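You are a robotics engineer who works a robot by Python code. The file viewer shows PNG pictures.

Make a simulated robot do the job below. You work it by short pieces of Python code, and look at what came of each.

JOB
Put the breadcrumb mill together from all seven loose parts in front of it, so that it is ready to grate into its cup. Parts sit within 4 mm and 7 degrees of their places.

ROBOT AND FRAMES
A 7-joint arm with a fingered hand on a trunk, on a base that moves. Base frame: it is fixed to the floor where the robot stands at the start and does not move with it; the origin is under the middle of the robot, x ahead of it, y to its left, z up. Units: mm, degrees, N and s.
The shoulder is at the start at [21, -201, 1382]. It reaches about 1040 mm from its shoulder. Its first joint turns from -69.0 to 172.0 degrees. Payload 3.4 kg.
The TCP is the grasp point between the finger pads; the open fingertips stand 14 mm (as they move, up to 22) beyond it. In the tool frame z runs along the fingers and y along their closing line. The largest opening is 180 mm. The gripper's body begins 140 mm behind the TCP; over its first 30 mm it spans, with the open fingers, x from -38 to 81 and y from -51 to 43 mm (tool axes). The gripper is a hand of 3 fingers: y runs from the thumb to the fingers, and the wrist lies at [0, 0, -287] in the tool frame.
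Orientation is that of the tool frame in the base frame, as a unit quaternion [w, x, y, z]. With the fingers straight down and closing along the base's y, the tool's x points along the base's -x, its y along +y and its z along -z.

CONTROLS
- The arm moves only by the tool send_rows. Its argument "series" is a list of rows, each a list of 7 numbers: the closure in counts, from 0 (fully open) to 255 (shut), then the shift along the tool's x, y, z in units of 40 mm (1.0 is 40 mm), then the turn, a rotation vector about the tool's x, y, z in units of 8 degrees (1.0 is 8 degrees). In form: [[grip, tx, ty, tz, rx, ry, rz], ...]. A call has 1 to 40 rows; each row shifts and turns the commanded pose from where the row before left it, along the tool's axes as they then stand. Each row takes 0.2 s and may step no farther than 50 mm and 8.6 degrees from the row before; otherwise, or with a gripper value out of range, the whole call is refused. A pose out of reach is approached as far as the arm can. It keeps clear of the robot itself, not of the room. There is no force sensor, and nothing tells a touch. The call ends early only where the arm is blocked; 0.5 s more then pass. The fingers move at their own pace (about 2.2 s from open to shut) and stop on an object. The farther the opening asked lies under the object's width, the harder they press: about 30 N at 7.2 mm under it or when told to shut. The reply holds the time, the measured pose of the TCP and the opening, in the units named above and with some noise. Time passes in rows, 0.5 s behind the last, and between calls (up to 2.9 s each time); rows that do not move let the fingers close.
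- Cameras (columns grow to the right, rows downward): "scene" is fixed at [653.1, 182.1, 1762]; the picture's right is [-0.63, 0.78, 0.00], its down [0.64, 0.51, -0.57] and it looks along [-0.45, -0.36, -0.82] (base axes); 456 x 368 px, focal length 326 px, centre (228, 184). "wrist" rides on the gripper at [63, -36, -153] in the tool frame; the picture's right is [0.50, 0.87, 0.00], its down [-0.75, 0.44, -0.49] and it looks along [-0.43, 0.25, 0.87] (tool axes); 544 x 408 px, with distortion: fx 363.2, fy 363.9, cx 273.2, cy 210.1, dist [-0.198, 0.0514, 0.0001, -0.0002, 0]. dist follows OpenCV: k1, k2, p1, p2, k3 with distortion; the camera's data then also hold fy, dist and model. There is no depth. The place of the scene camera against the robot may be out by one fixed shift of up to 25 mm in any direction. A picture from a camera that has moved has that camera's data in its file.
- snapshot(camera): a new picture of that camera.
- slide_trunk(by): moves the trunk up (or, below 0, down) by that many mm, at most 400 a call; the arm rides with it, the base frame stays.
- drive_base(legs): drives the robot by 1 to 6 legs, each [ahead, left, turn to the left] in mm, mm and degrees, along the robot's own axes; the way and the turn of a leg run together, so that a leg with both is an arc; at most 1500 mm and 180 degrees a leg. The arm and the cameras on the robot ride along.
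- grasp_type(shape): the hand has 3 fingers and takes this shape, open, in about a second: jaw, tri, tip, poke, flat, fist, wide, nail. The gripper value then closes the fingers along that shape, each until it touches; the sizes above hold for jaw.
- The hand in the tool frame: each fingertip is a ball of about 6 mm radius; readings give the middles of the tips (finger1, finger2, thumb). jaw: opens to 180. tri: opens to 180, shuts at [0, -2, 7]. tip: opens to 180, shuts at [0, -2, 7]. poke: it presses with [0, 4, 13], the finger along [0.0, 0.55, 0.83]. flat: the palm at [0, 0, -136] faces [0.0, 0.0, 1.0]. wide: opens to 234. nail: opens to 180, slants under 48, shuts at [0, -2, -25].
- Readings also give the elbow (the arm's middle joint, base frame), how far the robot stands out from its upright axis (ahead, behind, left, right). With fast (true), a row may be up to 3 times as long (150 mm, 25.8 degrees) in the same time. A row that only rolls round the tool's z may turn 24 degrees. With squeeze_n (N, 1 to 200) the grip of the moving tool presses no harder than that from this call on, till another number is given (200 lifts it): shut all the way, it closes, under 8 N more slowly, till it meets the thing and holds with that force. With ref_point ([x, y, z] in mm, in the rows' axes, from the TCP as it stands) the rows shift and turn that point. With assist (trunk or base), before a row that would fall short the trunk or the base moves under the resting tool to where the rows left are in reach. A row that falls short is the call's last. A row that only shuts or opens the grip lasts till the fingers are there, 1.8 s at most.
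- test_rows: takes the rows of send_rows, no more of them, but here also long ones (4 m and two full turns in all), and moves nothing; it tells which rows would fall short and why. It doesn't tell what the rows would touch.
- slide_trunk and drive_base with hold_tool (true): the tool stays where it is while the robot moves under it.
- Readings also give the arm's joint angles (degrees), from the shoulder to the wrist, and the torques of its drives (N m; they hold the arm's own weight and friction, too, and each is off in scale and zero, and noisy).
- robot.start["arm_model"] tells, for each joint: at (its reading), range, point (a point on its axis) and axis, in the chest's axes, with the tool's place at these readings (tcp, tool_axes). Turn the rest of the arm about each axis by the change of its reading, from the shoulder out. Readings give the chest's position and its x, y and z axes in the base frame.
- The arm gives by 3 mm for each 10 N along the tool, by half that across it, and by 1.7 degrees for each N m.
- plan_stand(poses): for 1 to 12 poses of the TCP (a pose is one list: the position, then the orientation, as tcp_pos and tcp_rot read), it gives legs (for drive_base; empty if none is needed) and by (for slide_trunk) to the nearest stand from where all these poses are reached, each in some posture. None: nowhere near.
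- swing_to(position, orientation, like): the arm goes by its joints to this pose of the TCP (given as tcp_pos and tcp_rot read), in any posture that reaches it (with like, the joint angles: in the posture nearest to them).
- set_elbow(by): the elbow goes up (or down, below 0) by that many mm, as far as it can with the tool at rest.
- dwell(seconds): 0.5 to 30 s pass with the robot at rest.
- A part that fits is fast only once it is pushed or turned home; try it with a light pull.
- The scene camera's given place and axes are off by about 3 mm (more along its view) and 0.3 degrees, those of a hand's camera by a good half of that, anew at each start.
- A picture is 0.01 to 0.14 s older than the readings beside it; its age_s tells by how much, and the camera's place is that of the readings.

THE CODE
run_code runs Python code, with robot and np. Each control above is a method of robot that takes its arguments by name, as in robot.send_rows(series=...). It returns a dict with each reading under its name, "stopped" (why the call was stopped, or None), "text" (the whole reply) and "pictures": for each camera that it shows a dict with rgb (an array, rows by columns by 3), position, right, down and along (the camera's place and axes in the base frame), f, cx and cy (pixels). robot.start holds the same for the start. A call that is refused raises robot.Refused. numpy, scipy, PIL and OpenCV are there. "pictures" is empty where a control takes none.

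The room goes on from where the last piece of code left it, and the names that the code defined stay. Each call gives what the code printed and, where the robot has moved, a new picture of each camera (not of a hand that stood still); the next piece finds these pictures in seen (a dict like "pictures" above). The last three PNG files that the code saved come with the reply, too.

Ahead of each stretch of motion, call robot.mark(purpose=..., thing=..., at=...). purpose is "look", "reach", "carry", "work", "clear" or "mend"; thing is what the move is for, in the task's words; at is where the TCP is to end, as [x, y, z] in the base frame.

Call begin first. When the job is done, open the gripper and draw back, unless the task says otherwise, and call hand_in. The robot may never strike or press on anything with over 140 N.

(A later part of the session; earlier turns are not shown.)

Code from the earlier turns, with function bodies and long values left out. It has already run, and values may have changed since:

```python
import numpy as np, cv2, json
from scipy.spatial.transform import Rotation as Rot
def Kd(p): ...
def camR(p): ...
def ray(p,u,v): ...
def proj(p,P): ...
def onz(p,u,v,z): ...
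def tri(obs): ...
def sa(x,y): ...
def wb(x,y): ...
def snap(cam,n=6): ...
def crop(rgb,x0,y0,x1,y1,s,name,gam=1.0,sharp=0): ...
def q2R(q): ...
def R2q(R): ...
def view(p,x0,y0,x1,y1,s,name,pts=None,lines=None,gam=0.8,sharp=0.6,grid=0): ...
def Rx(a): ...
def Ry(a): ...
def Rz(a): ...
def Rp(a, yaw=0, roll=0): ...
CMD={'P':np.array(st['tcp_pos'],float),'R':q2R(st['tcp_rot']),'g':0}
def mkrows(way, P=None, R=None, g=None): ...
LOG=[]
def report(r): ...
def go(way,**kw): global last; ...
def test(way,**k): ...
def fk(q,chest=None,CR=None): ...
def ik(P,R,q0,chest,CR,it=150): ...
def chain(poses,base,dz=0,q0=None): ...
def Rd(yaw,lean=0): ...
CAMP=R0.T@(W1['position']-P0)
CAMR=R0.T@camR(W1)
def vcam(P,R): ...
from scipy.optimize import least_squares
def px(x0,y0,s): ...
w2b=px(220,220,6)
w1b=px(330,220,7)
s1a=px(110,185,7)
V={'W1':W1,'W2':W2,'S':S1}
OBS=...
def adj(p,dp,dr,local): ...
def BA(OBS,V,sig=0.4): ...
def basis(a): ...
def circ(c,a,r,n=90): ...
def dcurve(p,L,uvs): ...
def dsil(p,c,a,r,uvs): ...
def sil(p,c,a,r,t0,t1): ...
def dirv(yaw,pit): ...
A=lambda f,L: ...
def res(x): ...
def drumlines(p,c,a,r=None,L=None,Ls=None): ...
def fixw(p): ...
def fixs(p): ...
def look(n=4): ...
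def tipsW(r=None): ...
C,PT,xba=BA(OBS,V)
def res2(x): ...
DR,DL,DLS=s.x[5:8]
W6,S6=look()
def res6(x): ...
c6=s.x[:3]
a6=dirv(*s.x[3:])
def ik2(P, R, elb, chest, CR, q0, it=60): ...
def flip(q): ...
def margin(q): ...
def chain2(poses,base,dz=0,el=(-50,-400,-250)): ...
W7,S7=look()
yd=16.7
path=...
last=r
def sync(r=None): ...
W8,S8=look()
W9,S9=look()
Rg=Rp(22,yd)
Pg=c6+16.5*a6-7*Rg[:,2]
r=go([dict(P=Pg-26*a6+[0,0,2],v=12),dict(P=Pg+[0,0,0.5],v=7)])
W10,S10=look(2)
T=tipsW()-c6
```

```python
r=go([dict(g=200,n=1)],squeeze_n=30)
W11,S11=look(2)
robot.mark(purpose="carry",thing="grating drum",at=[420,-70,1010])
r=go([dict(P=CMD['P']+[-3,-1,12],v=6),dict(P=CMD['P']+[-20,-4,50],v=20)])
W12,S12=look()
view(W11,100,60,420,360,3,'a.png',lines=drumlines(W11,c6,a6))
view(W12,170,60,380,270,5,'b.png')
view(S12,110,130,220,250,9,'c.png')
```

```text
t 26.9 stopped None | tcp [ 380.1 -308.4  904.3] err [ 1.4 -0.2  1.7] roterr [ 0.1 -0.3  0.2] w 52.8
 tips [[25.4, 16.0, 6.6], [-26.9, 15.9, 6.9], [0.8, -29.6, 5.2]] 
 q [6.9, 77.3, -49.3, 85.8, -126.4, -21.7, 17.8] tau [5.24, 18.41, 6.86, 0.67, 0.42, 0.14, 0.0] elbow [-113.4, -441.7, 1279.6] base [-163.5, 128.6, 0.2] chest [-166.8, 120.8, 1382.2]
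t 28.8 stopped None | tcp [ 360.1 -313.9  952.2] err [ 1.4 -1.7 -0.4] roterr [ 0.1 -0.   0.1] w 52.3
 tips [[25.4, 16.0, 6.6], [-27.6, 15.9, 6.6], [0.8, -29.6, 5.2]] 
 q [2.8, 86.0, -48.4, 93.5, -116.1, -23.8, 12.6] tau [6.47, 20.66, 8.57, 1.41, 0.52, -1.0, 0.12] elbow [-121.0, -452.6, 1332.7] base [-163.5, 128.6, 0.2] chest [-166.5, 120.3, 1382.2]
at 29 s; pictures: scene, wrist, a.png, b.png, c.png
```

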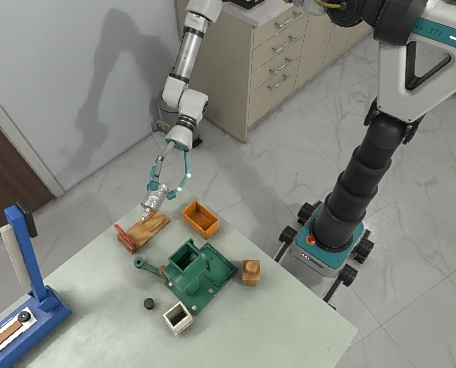

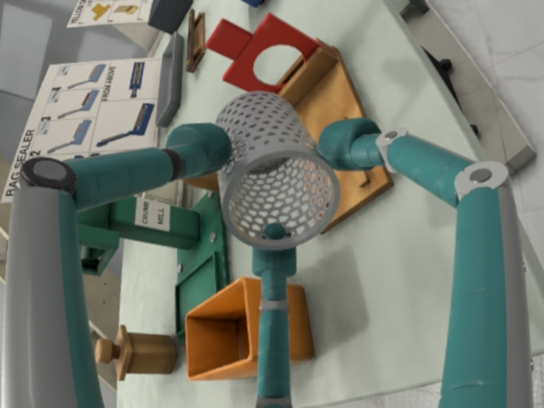

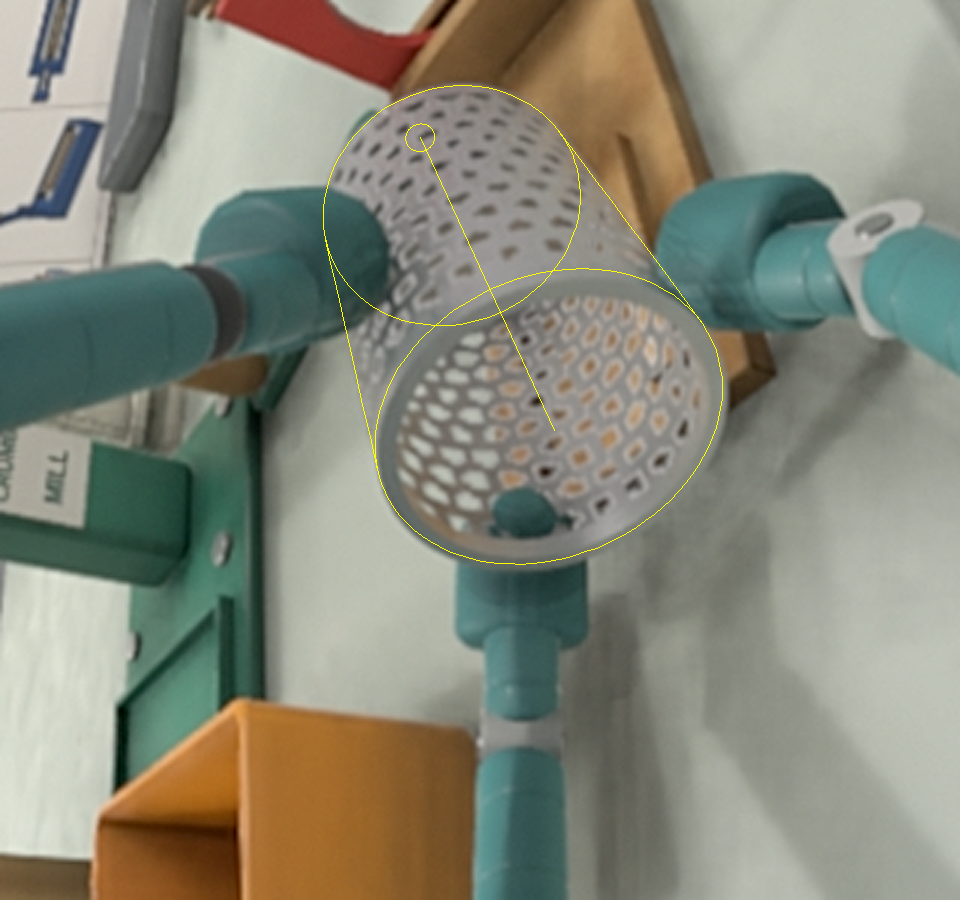

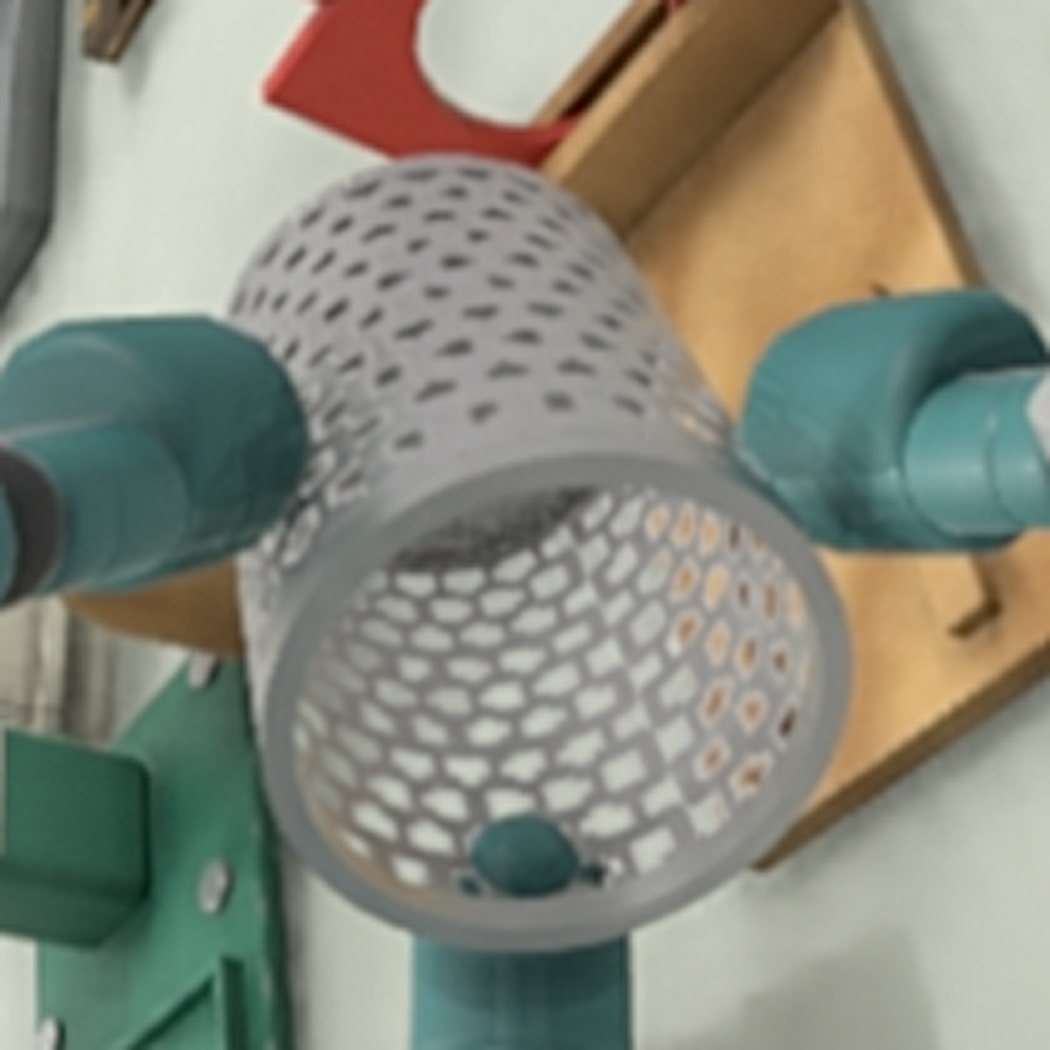

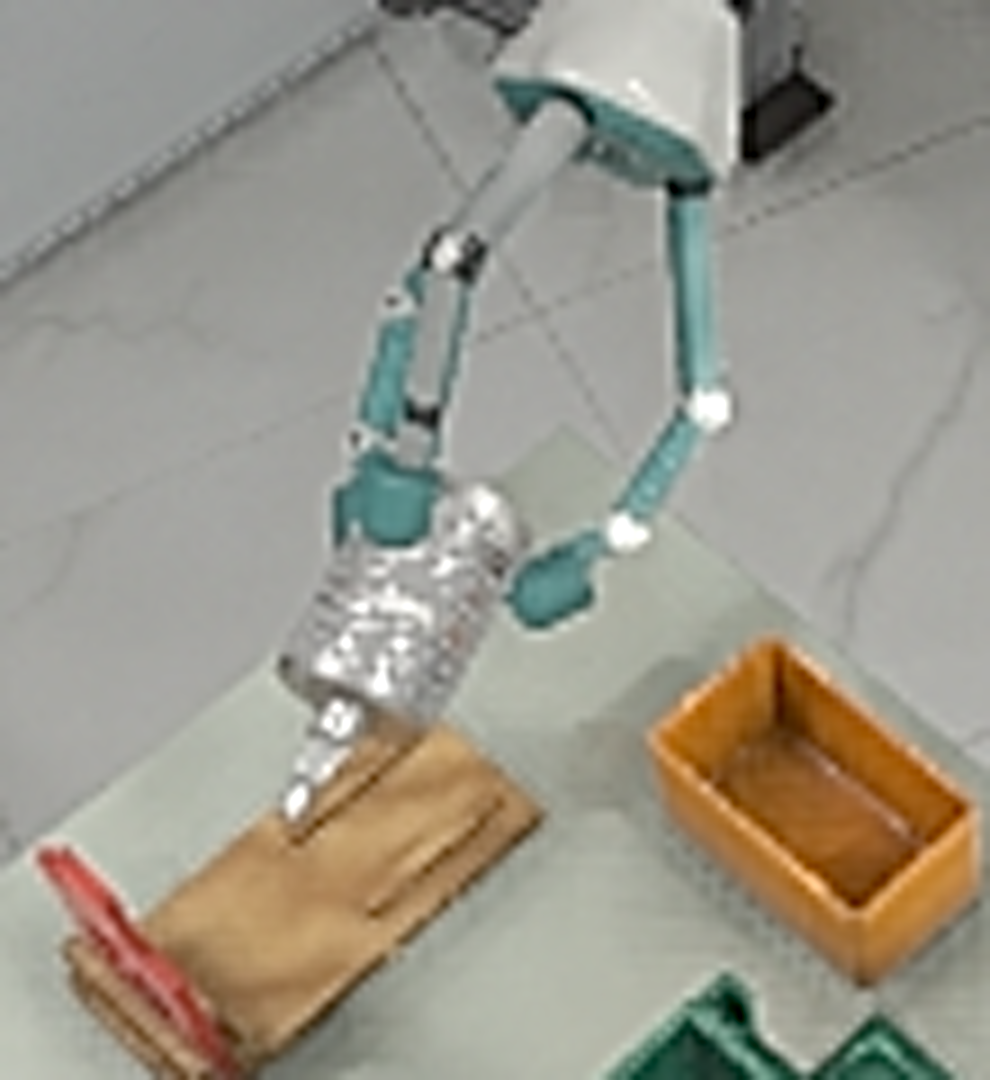

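```python
from scipy.ndimage import map_coordinates,gaussian_filter
def campose(p):
    # tool pose from the (corrected) wrist camera
    M=camR(p)@Rot.from_rotvec(np.radians(xba[9:12])).as_matrix().T
    R=M@CAMR.T;P=p['position']-M@xba[6:9]-R@CAMP
    return P,R
def snapedge(p,uv,n,rng=2.0):
    im=p.get('_f')
    if im is None: im=p['_f']=gaussian_filter(p['rgb'].astype(float),(0.6,0.6,0))
    t=np.arange(-rng-0.5,rng+0.51,0.1)
    prof=0
    tg=np.array([-n[1],n[0]])
    for o in(-1,0,1):
        xs=uv[0]+t*n[0]+o*tg[0];ys=uv[1]+t*n[1]+o*tg[1]
        prof=prof+np.stack([map_coordinates(im[:,:,c],[ys,xs],order=3,prefilter=False) for c in range(3)],1)/3
    g=np.linalg.norm(prof[10:]-prof[:-10],axis=1);i=g.argmax()
    return uv+t[5:-5][i]*n,g[i],(0<i<len(g)-1)
def refine(p,L,uvs,rng=2.0):
    Q=proj(p,L);out=[]
    for uv in uvs:
        i=np.linalg.norm((Q[:-1]+Q[1:])/2-uv,axis=1).argmin();d=Q[i+1]-Q[i];n=np.array([-d[1],d[0]])/np.linalg.norm(d)
        e,g,ok=snapedge(p,np.array(uv,float),n,rng);out.append(e if ok else uv)
    return np.array(out)
w12=px(170,60,5)
rimO=A(w12,[(600,455),(720,472),(800,530),(853,650),(800,805),(690,905),(540,951),(400,920),(300,835),(266,720),(310,600),(420,505)])
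frt=A(w12,[(235,300),(275,232),(350,177),(440,154),(520,166),(590,210)])
sl=A(w12,[(640,282),(700,380),(243,620)])
def fitdrum(Wp,rimO,frt,sl,x0,extra=None,r=27):
    def rs(x):
        c=x[:3];a=dirv(x[3],x[4])
        o=[dcurve(Wp,circ(c,a,r),rimO),dcurve(Wp,circ(c+a*DL,a,r),frt)]
        if len(sl):o.append(dsil(Wp,c,a,r,sl))
        if extra:o.append(extra(c,a))
        return np.concatenate(o)
    s=least_squares(rs,x0,loss='soft_l1',f_scale=0.5)
    c=s.x[:3];a=dirv(*s.x[3:]);rimO=refine(Wp,circ(c,a,r),rimO,1.5);frt=refine(Wp,circ(c+a*DL,a,r),frt,1.5)
    s=least_squares(rs,s.x,loss='soft_l1',f_scale=0.5);print(s.x,s.fun.round(1))
    return s.x[:3],dirv(*s.x[3:])
c12,a12=fitdrum(W12,rimO,frt,sl,[350,-316,951,16,-10])
P12,R12=campose(W12);print(P12)
ct=R12.T@(c12-P12);at=R12.T@a12;print('in tool',ct,at.round(3).tolist(),np.degrees(np.arcsin(at[:2])))
T=tipsW()-c12;print('along',T@a12,'radial',np.linalg.norm(T-np.outer(T@a12,a12),axis=1))
view(W12,170,60,380,270,5,'b.png',lines=drumlines(W12,c12,a12))
view(S12,110,130,220,250,9,'c.png',lines=drumlines(S12,c12,a12))
```

```text
[ 348.4 -316.9  949.8   16.1   -9.2] [-0.3  0.1 -0.1  0.3 -0.3  0.6  1.  -0.8 -1.3 -0.2  0.4  0.  -0.2 -0.1 -0.2  0.4  0.6  0.2 -0.5 -1.2  1.1]
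[ 359.2 -315.7  951.9]
in tool [-2.   6.  -9.2] [0.013, -0.222, 0.975] [  0.7 -12.8]
along [14.8 14.1 23.2] radial [28.7 30.  32.1]
at 29 s; pictures: b.png, c.png
```

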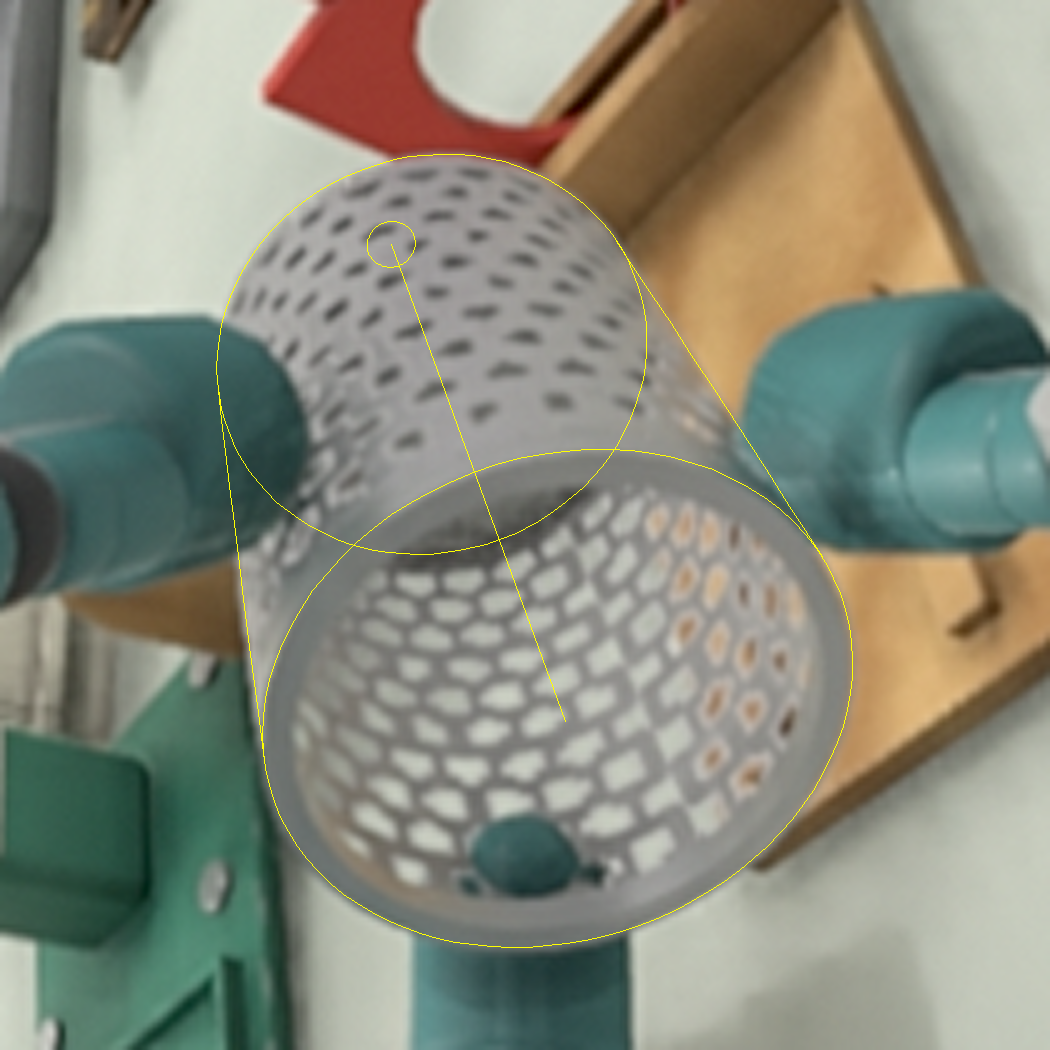

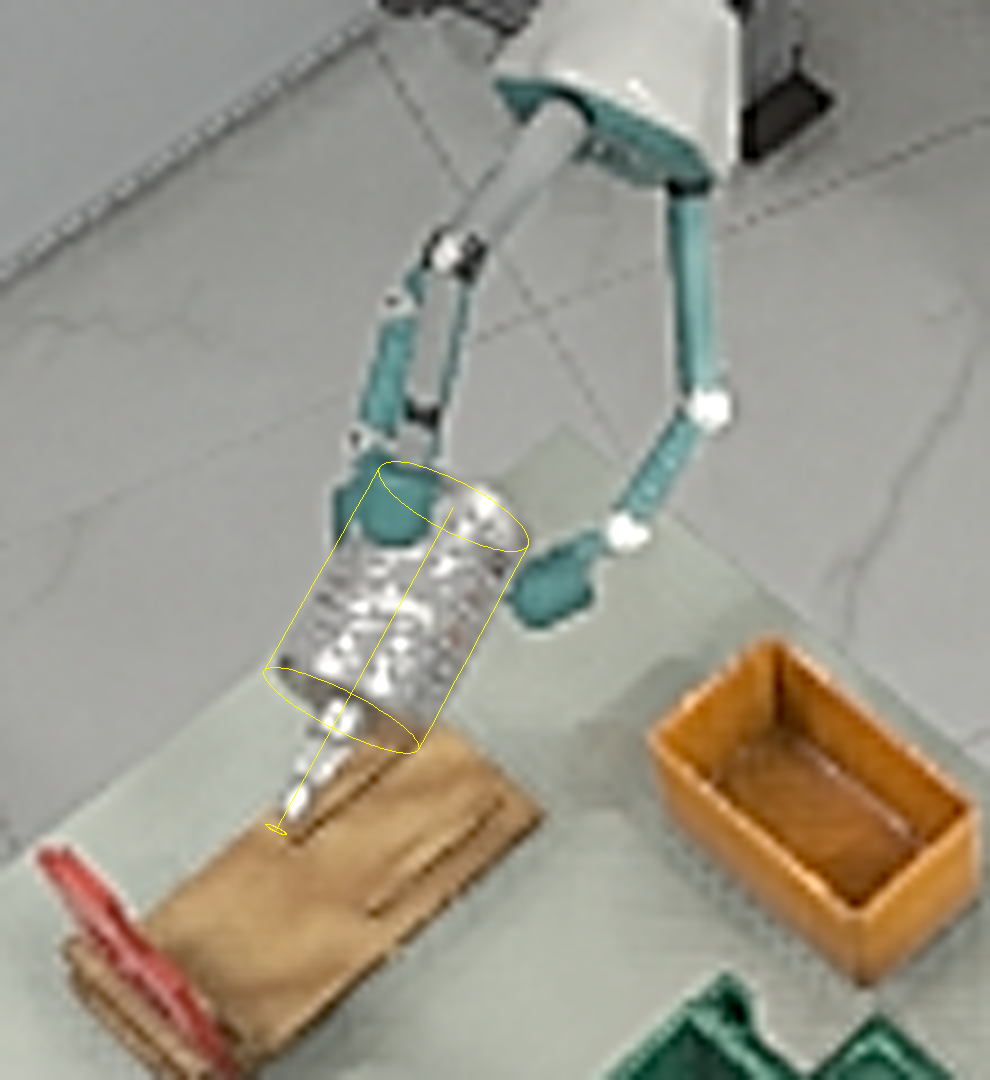

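```python
def T2(*o): 
    X,e=tri([(p,*uv) for p,uv in o]);return X,e
m1,m2,ms=C['W1'],C['W2'],C['S']
for n,o in {'R rail bottom front':[(m1,w1b(425,480)),(m2,w2b(582,650))],'R rail top front':[(m1,w1b(475,640)),(m2,w2b(562,958))],'R rail top back':[(m1,w1b(437,678)),(m2,w2b(468,975))],
 'L rail bottom front':[(m1,w1b(612,588)),(m2,w2b(762,880))],'L rail top front':[(m1,w1b(684,746)),(ms,s1a(718,512))],
 'ch NR':[(m1,w1b(503,838)),(ms,s1a(538,398))],'ch NL':[(m1,w1b(632,893)),(ms,s1a(642,483))],'ch FL':[(m1,w1b(475,1018)),(ms,s1a(513,617))],'ch FR':[(m1,w1b(343,955)),(ms,s1a(407,517))]}.items():
    print(n,*T2(*o))
print('bolt yaw',np.degrees(np.arctan2(*(PT['boltFR']-PT['boltNR'])[[1,0]])),np.degrees(np.arctan2(*(PT['boltNL']-PT['boltNR'])[[1,0]]))-90,(PT['boltNL']+PT['boltNR'])/2)
```

```text
R rail bottom front [440.6 -97.2 967.3] [0.4, 0.4]
R rail top front [ 437.9 -103.4 1030.6] [1.2, 1.2]
R rail top back [ 454.1 -102.5 1029.4] [0.3, 0.3]
L rail bottom front [443.6 -24.8 970.4] [0.3, 0.3]
L rail top front [ 444.2  -26.5 1030.1] [1.4, 1.4]
ch NR [ 463.2  -86.6 1067.7] [0.1, 0.1]
ch NL [ 464.1  -41.1 1067.8] [0.1, 0.1]
ch FL [ 520.8  -43.2 1066.9] [0.0, 0.0]
ch FR [ 517.6  -91.4 1065.4] [0.4, 0.4]
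bolt yaw -3.5618352766358634 -3.526761224736063 [469.2 -64.5 869.2]
at 29 s; pictures: none, as the robot has not moved
```

```python
YM=-3.6;am=dirv(YM,0);M0=np.array([452,-63.4,1002.])
def align(R,at,a):
    v=R@at;ax=np.cross(v,a);s=np.linalg.norm(ax)
    return Rot.from_rotvec(ax/s*np.arcsin(s)).as_matrix()@R if s>1e-9 else R
Ri=align(Rp(13,YM),at,am)
Pst=M0-am*(DLS+37)-Ri@ct;print(Pst)
way=[dict(P=[322,-230,995],R=Rp(16,8),v=35,w=6),dict(P=Pst,R=Ri,v=30,w=5)]
print(test(way+[dict(P=Pst+am*125)]))
r=go(way)
W13,S13=look(6)
view(W13,0,0,544,408,2,'a.png',pts=[M0,PT['boltNR'],PT['boltNL'],PT['pushtop']])
view(S13,160,170,290,290,8,'b.png')
```

```text
[ 305.2  -56.  1005.9]
every row is in reach
fingertips at the last pose, as now bent (base frame): [[432.0, -91.0, 989.0], [434.0, -38.0, 989.0], [442.0, -65.0, 1033.0]]
t 31.9 stopped None | tcp [ 305.5  -56.3 1007.9] err [ 0.3 -0.3  2. ] roterr [ 0.2 -0.1  0.1] w 51.9
 tips [[24.7, 15.9, 6.5], [-27.6, 15.9, 6.6], [0.6, -27.4, 4.8]] 
 q [-5.1, 49.2, -56.7, 123.7, -61.3, -64.7, -82.7] tau [3.23, 8.05, 5.01, 8.32, -1.22, 0.03, 0.19] elbow [-150.3, -346.9, 1112.7] base [-163.5, 128.6, 0.2] chest [-165.8, 121.6, 1382.5]
at 32 s; pictures: scene, wrist, a.png, b.png
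```

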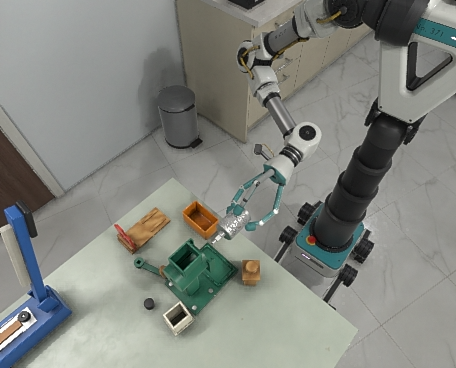

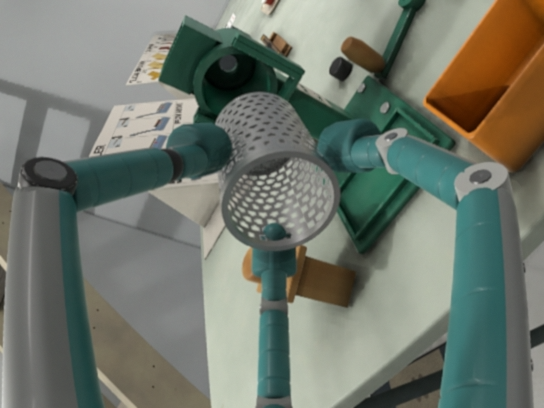

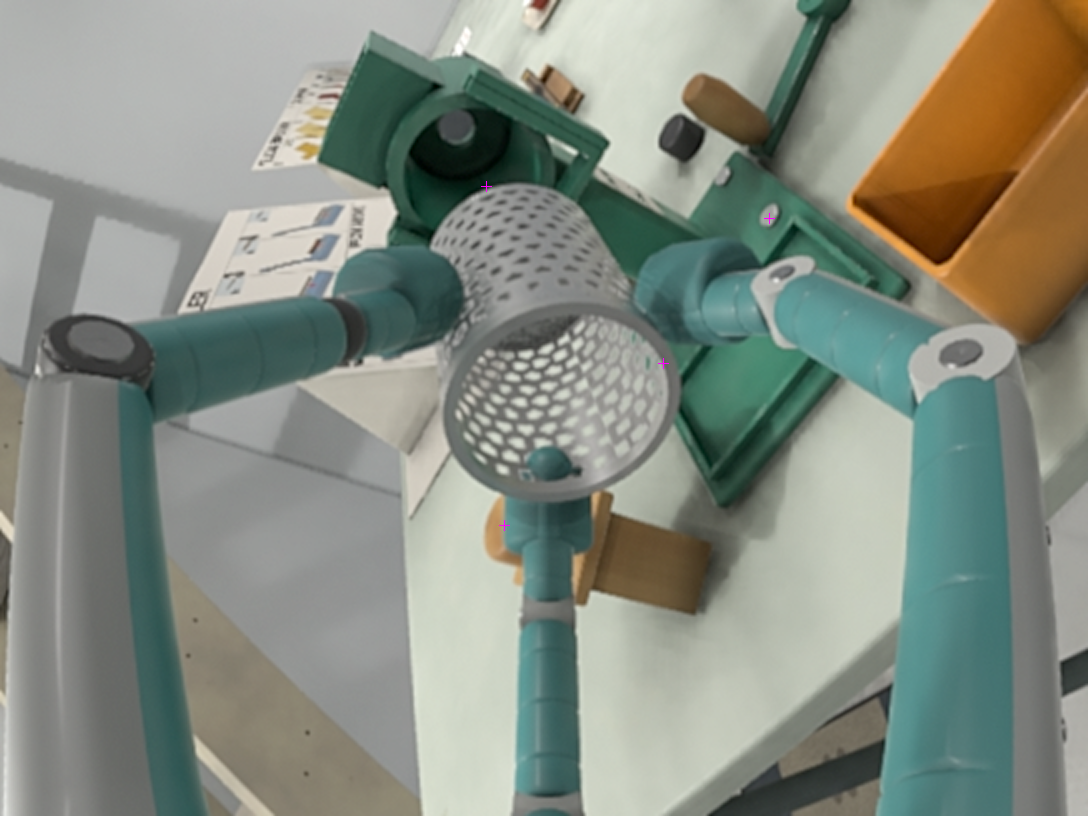

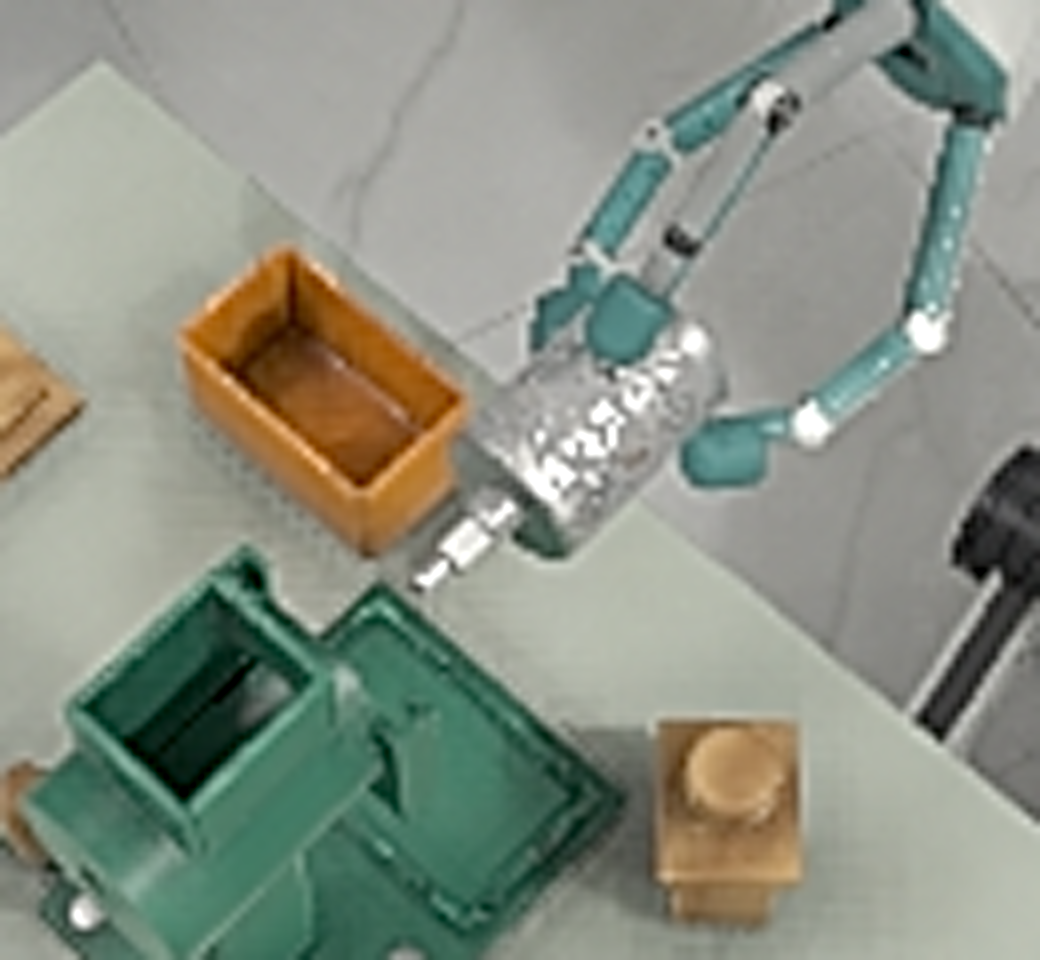

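```python
view(W13,150,5,315,140,7,'a.png',gam=0.55)
P13,R13=campose(W13)
view(W13,170,60,380,270,5,'b.png',lines=drumlines(W13,P13+R13@ct,R13@at))
view(W13,310,0,470,260,4,'c.png',pts=[PT[k] for k in PT])
```

```text
at 32 s; pictures: a.png, b.png, c.png
```

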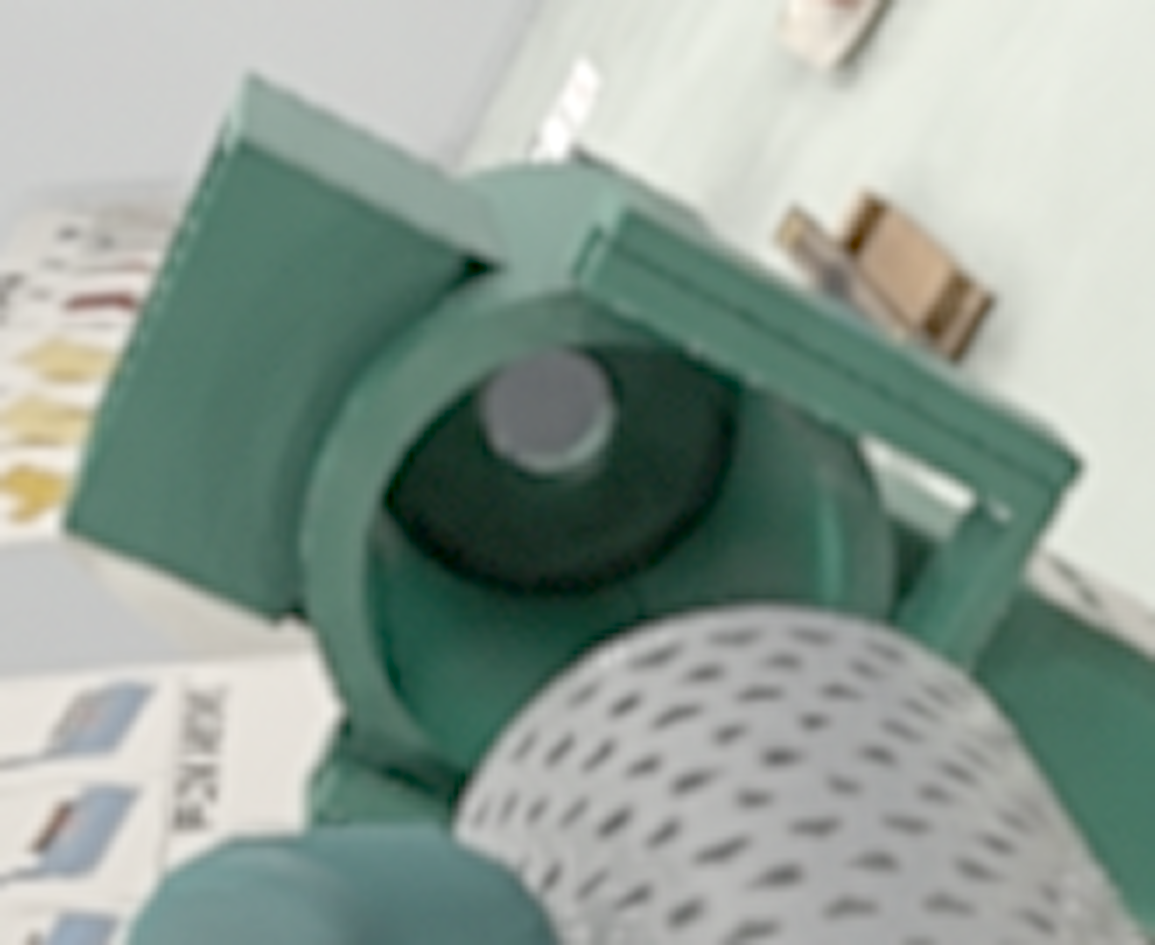

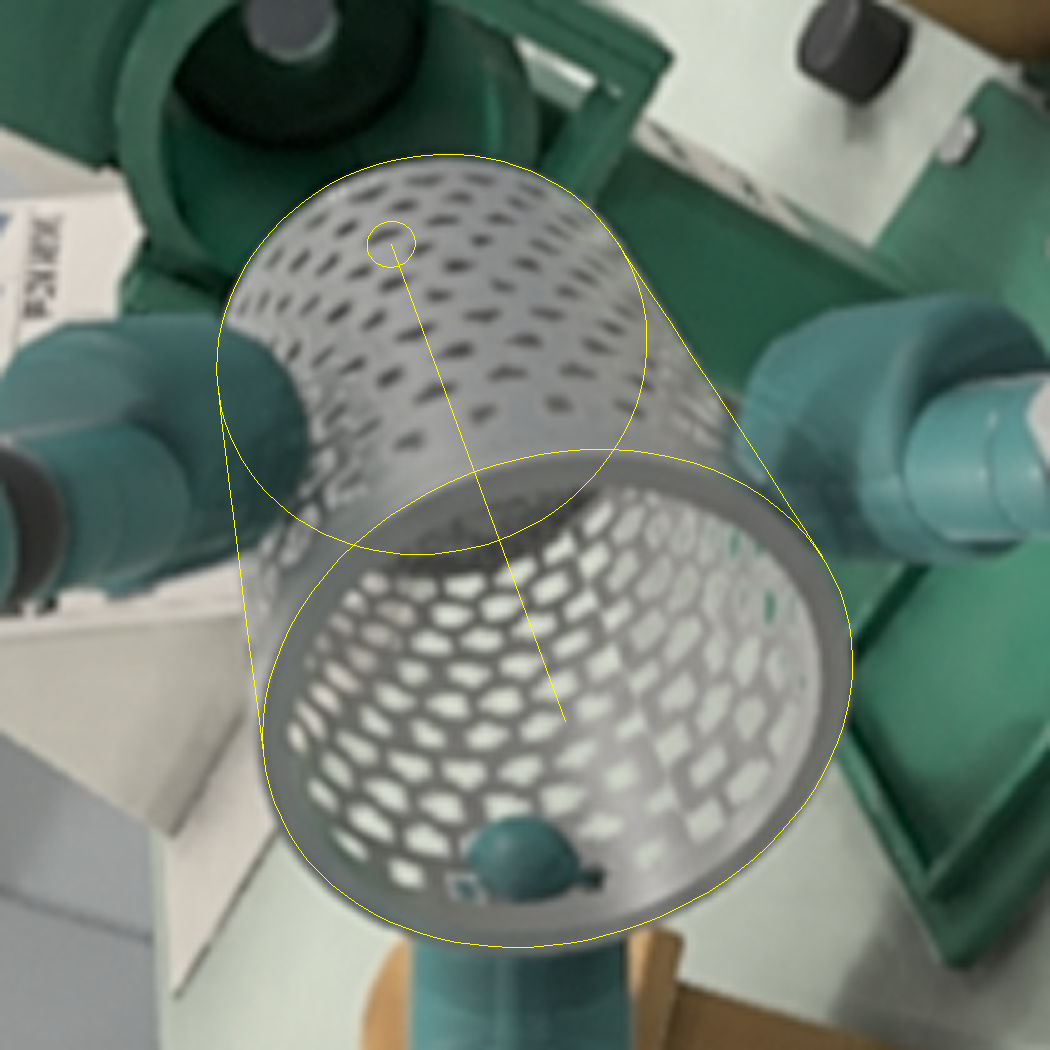

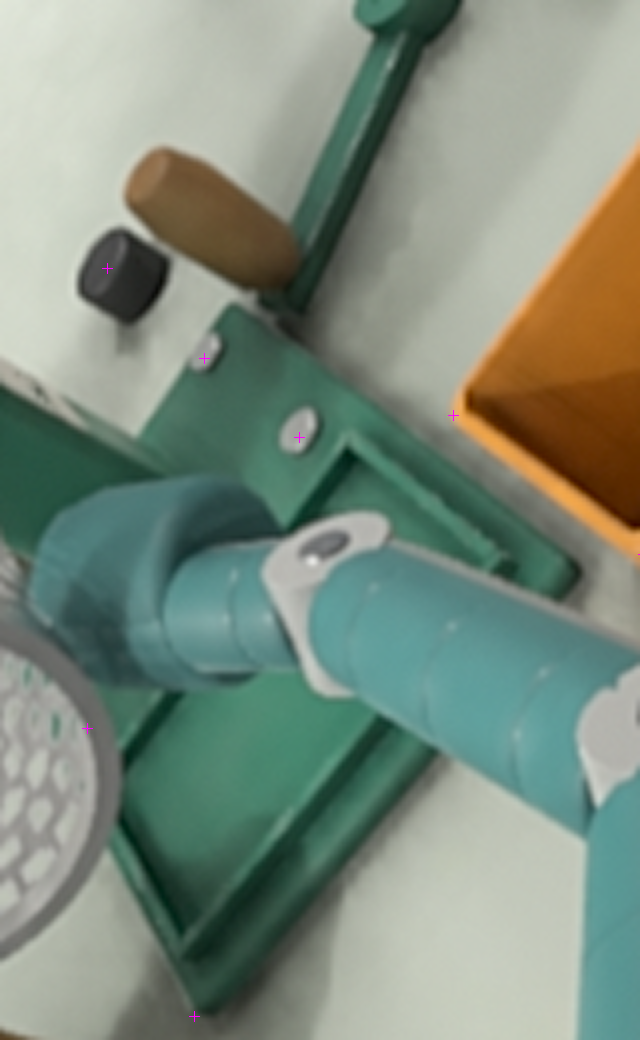

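```python
w13=px(150,5,7);w13c=px(310,0,4)
W13raw,_=snap('wrist',6);V['W13']=W13raw
OBS['boltNR']['W13']=w13c(299,430);OBS['boltFR']['W13']=w13c(205,351);OBS['baseNL']['W13']=w13c(196,1011)
OBS['chNR']={'W1':w1b(503,838),'S':s1a(538,398),'W13':w13(232,143)}
OBS['chNL']={'W1':w1b(632,893),'S':s1a(642,483),'W13':w13(66,526)}
OBS['chFR']={'W1':w1b(343,955),'S':s1a(407,517),'W13':w13(251,72)}
OBS['railRB']={'W1':w1b(425,480),'W2':w2b(582,650),'W13':w13(1083,465)}
OBS['railRT']={'W2':w2b(562,958),'W13':w13(628,208)}
C,PT,xba=BA(OBS,V)
mi=A(w13,[(600,345),(520,358),(450,400),(395,470),(366,550),(372,650),(410,720),(455,762)])
mo=A(w13,[(570,293),(480,305),(400,350),(335,430),(303,520),(310,620),(350,710),(860,445),(890,520),(893,590)])
bw=A(w13,[(390,505),(440,560),(540,598),(640,575),(715,500),(740,410)])
bh=A(w13,[(616,420),(590,468),(550,477),(500,455),(483,410),(600,362)])
Wc=C['W13']
def rsb(x):
    c=x[:3];a=dirv(x[3],0);rb,ro,Lb,rh=x[4:8]
    return np.concatenate([dcurve(Wc,circ(c,a,rb),mi),dcurve(Wc,circ(c,a,ro),mo),dcurve(Wc,circ(c+a*Lb,a,rb),bw),dcurve(Wc,circ(c+a*Lb,a,rh),bh),
      dcurve(C['W2'],circ(c,a,rb),A(w2b,[(672,940),(682,1000),(680,1080),(545,1030),(575,1105)])),
      dsil(C['W2'],c,a,ro,A(w2b,[(160,868),(230,852),(455,808)])),dsil(C['W1'],c,a,ro,A(w1b,[(250,748),(380,625)])),
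      [(x[3]+3.6)/0.3]])
s=least_squares(rsb,[452,-63,1003,-3.6,29,35,80,9],loss='soft_l1',f_scale=0.5);print(s.x,s.fun.round(1))
c=s.x[:3];a=dirv(s.x[3],0);rb,ro,Lb,rh=s.x[4:8]
mi=refine(Wc,circ(c,a,rb),mi,1.2);mo=refine(Wc,circ(c,a,ro),mo,1.2);bw=refine(Wc,circ(c+a*Lb,a,rb),bw,1.2)
s=least_squares(rsb,s.x,loss='soft_l1',f_scale=0.5);print(s.x,s.fun.round(1))
M0=s.x[:3];YM=s.x[3];am=dirv(YM,0);rb,ro,Lb,rh=s.x[4:8]
def borel(): return [circ(M0,am,rb),circ(M0,am,ro),circ(M0+am*Lb,am,rb),circ(M0+am*Lb,am,rh),circ(M0+am*(Lb+6),am,ro)]
view(Wc,150,5,315,140,7,'a.png',gam=0.55,lines=borel())
view(C['W2'],220,300,370,408,7,'b.png',gam=0.55,lines=borel())
view(C['S'],150,225,230,305,12,'c.png',gam=0.55,lines=borel())
```

```text
scene [ -1.7   1.4 -16.9] [0.05, 0.0, 0.11] wrist [-1.4 -1.2 -0.3] [-0.18, 0.25, -0.0]
boltNR [ 467.6 -110.5  870.2] {'W2': [0.0, 0.2], 'W1': [-0.1, 0.1], 'W13': [0.2, -0.0]}
boltNL [473.3 -19.1 870.4] {'W2': [0.1, -0.1], 'W1': [-0.2, 0.1], 'S': [0.1, -0.0], 'W3': [-0.0, 0.1]}
boltFR [ 527.1 -114.3  870.4] {'W2': [-0.2, 0.1], 'W1': [-0.1, -0.0], 'S': [0.3, -0.2], 'W13': [0.1, 0.1]}
crankhole [ 541.  -227.4  875.1] {'W2': [-0.1, 0.0], 'W1': [0.2, -0.1], 'S': [-0.3, -0.0], 'W3': [0.1, -0.0]}
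pushtop [377.9  39.9 953.5] {'W2': [-0.0, 0.0], 'W1': [0.1, -0.1], 'S': [-0.1, 0.0]}
nuttop [ 599.5 -122.2  875.9] {'W2': [-0.1, -0.8], 'W1': [0.2, -0.1], 'S': [-0.1, 0.2], 'W3': [0.0, 0.4]}
shafttip [ 482.3 -308.9  896.1] {'W2': [-0.0, -0.1], 'W1': [0.1, 0.3], 'W3': [0.0, -0.0]}
cupNL [ 313.7 -125.3  914.2] {'W2': [0.1, -0.0], 'W1': [0.5, -0.0], 'S': [-0.4, -0.0], 'W3': [-0.2, -0.0]}
cupFL [ 366.7 -128.7  914.4] {'W2': [-0.0, -0.0], 'W1': [0.1, 0.3], 'S': [-0.3, 0.0], 'W3': [0.1, -0.1]}
cupNR [ 306.2 -218.3  912.1] {'W2': [-0.0, 0.1], 'W1': [0.0, -0.2], 'S': [-0.1, -0.0]}
cupFR [ 359.7 -222.8  912.6] {'W2': [0.0, 0.2], 'W1': [-0.3, -0.4], 'S': [0.0, -0.1]}
baseNL [380.6   2.6 866. ] {'W2': [-0.2, 0.1], 'W1': [0.2, -0.0], 'S': [0.5, -0.0], 'W13': [0.1, -0.1]}
tabR [ 505.7 -321.6  964.2] {'W2': [-0.1, -0.0], 'W1': [0.0, 0.0], 'S': [0.4, 0.1]}
tabL [ 505.9 -295.6  964.1] {'W2': [0.1, 0.2], 'W1': [0.1, -0.1], 'W3': [-0.2, -0.1]}
gateR [ 505.5 -342.9  937.2] {'W2': [0.0, -0.0], 'W1': [-0.2, -0.2], 'W3': [0.0, 0.1]}
gateL [ 504.5 -274.6  937.7] {'W2': [1.1, -0.0], 'W1': [0.0, 0.3], 'W3': [-0.3, -0.1]}
boardNR [ 369.3 -342.2  868.6] {'W2': [-0.2, 0.1], 'W1': [0.0, 0.3], 'W3': [0.2, -0.1]}
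chNR [ 464.3  -87.3 1067.9] {'W1': [-0.1, -0.3], 'S': [-0.2, -0.1], 'W13': [-0.1, 0.1]}
chNL [ 465.8  -40.2 1067.2] {'W1': [0.2, -0.2], 'S': [0.2, 0.8], 'W13': [-0.0, -0.2]}
chFR [ 518.4  -92.2 1067.5] {'W1': [-0.1, 0.5], 'S': [0.0, -0.5], 'W13': [0.1, 0.1]}
railRB [ 439.8 -101.5  971.3] {'W1': [-0.6, -0.2], 'W2': [0.1, -0.0], 'W13': [-0.2, 0.0]}
railRT [ 439.1 -101.9 1029.8] {'W2': [-0.0, -0.2], 'W13': [-0.2, 0.0]}
[ 453.1  -63.  1010.2   -3.7   27.6   34.1   79.9    9.7] [-0.3  0.  -0.2 -0.6 -0.3  0.3  0.3  0.3 -1.   0.8  1.5  1.4  1.1 -0.2 -1.2 -0.9  0.   0.2 -1.2 -0.8  0.1  0.3  0.1  0.   0.1  0.5 -0.2 -0.4 -0.4  0.5  0.7
  0.5  0.2  1.4  1.4 -0.4 -0.  -0.3 -0.5  0.2 -0.3]
[ 453.1  -63.1 1010.3   -3.7   27.7   34.    78.3    9.5] [-0.3 -0.1 -0.3 -0.3 -0.1 -0.   0.2  0.6 -0.4  0.8  0.4  1.6  1.2 -0.1 -1.1 -0.8  0.1 -0.  -1.5 -0.1  0.   0.1  0.5  0.1  0.   0.3 -0.3 -0.4 -0.2  0.7  0.7
  0.5  0.2  1.3  1.2 -0.4  0.  -0.3 -0.5  0.2 -0.3]
at 32 s; pictures: a.png, b.png, c.png
```

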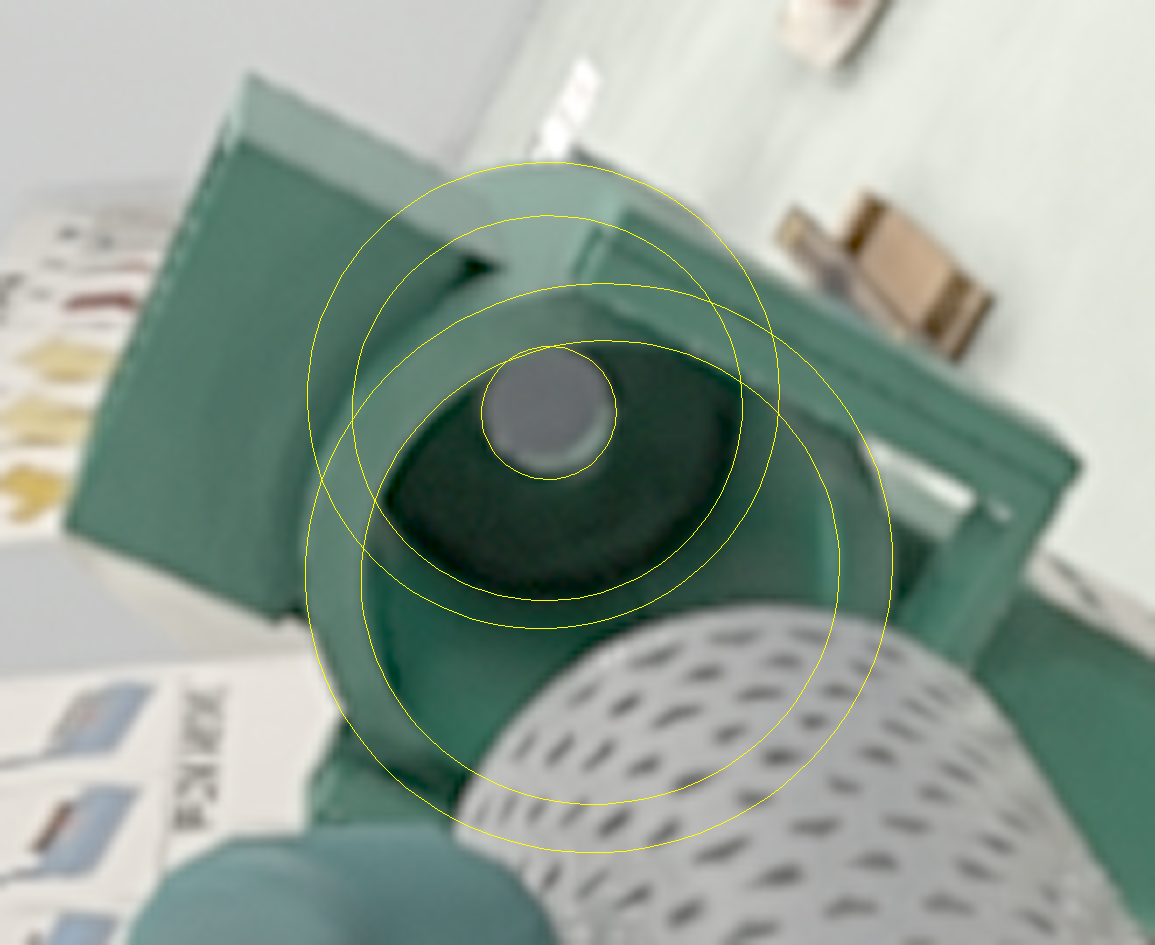

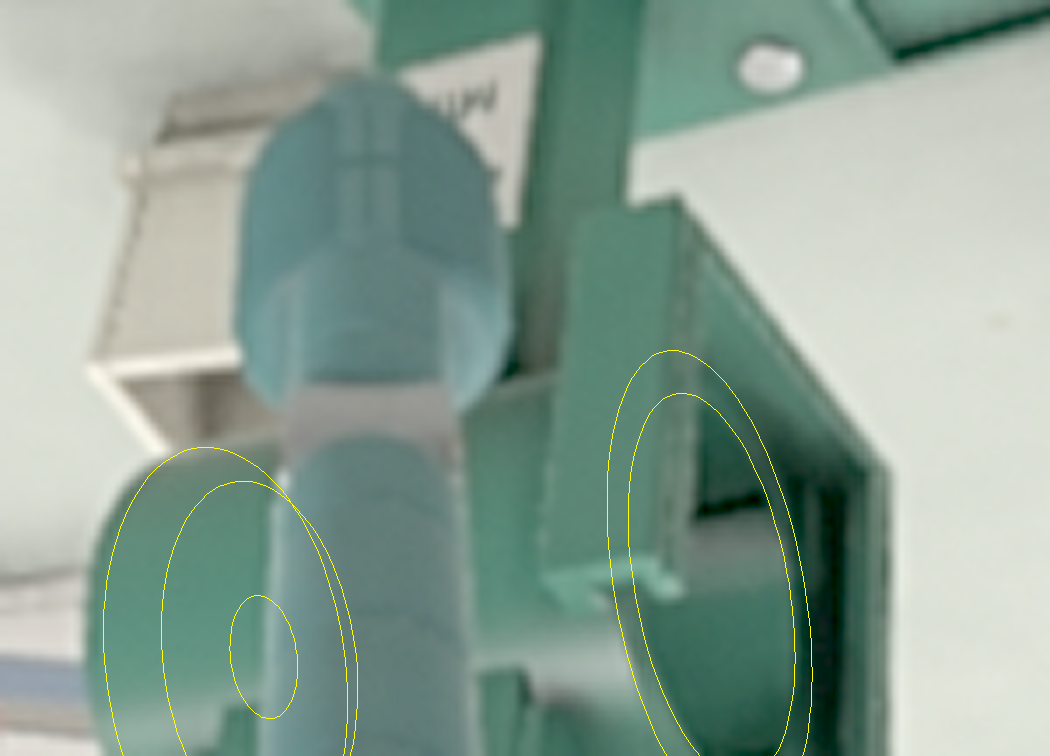

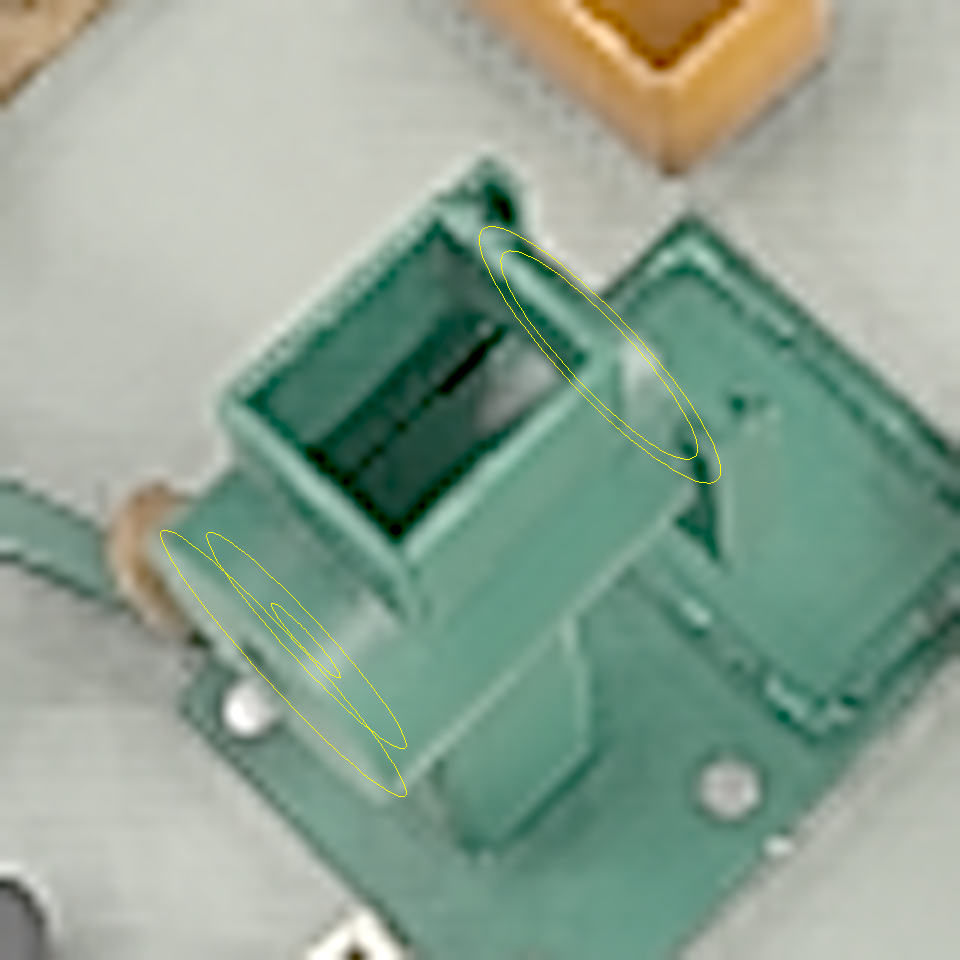

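```python
xba_old=np.r_[np.zeros(6),0.3,-0.9,-0.4,-0.05,0.2,0.03]
def refix(p,old=xba_old):
    M=camR(p)@Rot.from_rotvec(np.radians(old[9:12])).as_matrix().T
    q={k:v for k,v in p.items()};q['position']=p['position']-M@old[6:9];q['right'],q['down'],q['along']=M.T
    return fixw(q)
def autoedges(p,curves,rng=2.5,gmin=12):
    out=[]
    for L in curves:
        Q=proj(p,L);E=[]
        for i in range(1,len(Q)-1):
            d=Q[i+1]-Q[i-1];n=np.array([-d[1],d[0]])/np.linalg.norm(d)
            e,g,ok=snapedge(p,Q[i],n,rng)
            if ok and g>gmin:E.append(e)
        out.append(np.array(E).reshape(-1,2))
    return out
def outer_front(p,c,a,r,n=48):
    L=circ(c,a,r,n);nrm=(L-c)/r;vis=((p['position']-L)*nrm).sum(1)>8
    k=np.argmin(vis);L=np.roll(L[:-1],-k,0);vis=np.roll(vis[:-1],-k);return L[vis]
def teal(p,E):
    if len(E)==0:return E
    im=p['rgb'].astype(int);m=((im[:,:,1]-im[:,:,0]>22)&(im[:,:,2]-im[:,:,0]>22)).astype(np.uint8);m=cv2.dilate(m,np.ones((7,7),np.uint8))
    return np.array([e for e in E if not m[int(round(e[1])),int(round(e[0]))]]).reshape(-1,2)
Vs=[refix(w) for w in(W6,W7,W8,W9,W10)]
x=np.r_[c6,16.7,-5.5,27,27,DL,np.zeros(3*len(Vs))]
for it in range(2):
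    c=x[:3];a=dirv(x[3],x[4]);data=[]
    for i,p in enumerate(Vs):
        cc=c+x[8+3*i:11+3*i]
        E=autoedges(p,[circ(cc,a,x[5],48),outer_front(p,cc+a*x[7],a,x[6])],2.5-it)
        data.append([teal(p,e) for e in E])
    def rr(x):
        c=x[:3];a=dirv(x[3],x[4]);o=[x[8:]/0.7]
        for i,p in enumerate(Vs):
            cc=c+x[8+3*i:11+3*i]
            o+=[dcurve(p,circ(cc,a,x[5]),data[i][0]),dcurve(p,circ(cc+a*x[7],a,x[6]),data[i][1])]
        return np.concatenate(o)
    s=least_squares(rr,x,loss='soft_l1',f_scale=0.4);x=s.x;print(x.round(1),np.median(abs(s.fun)))
```

```text
[ 367.2 -313.1  903.9   16.4   -4.7   26.6   25.7   77.1    0.8    0.9   -0.1    0.3   -0.4    0.2   -0.2   -0.2   -0.1   -0.     0.4    0.3   -0.7   -0.1
   -0.2] 0.16676165824667505
[ 367.1 -313.3  904.2   16.6   -4.7   26.6   26.2   76.4    0.8    0.1    0.     0.2   -0.4    0.3   -0.2   -0.3   -0.1    0.     0.5    0.1   -0.7    0.1
   -0.4] 0.118017497613537
at 32 s; pictures: none, as the robot has not moved
```

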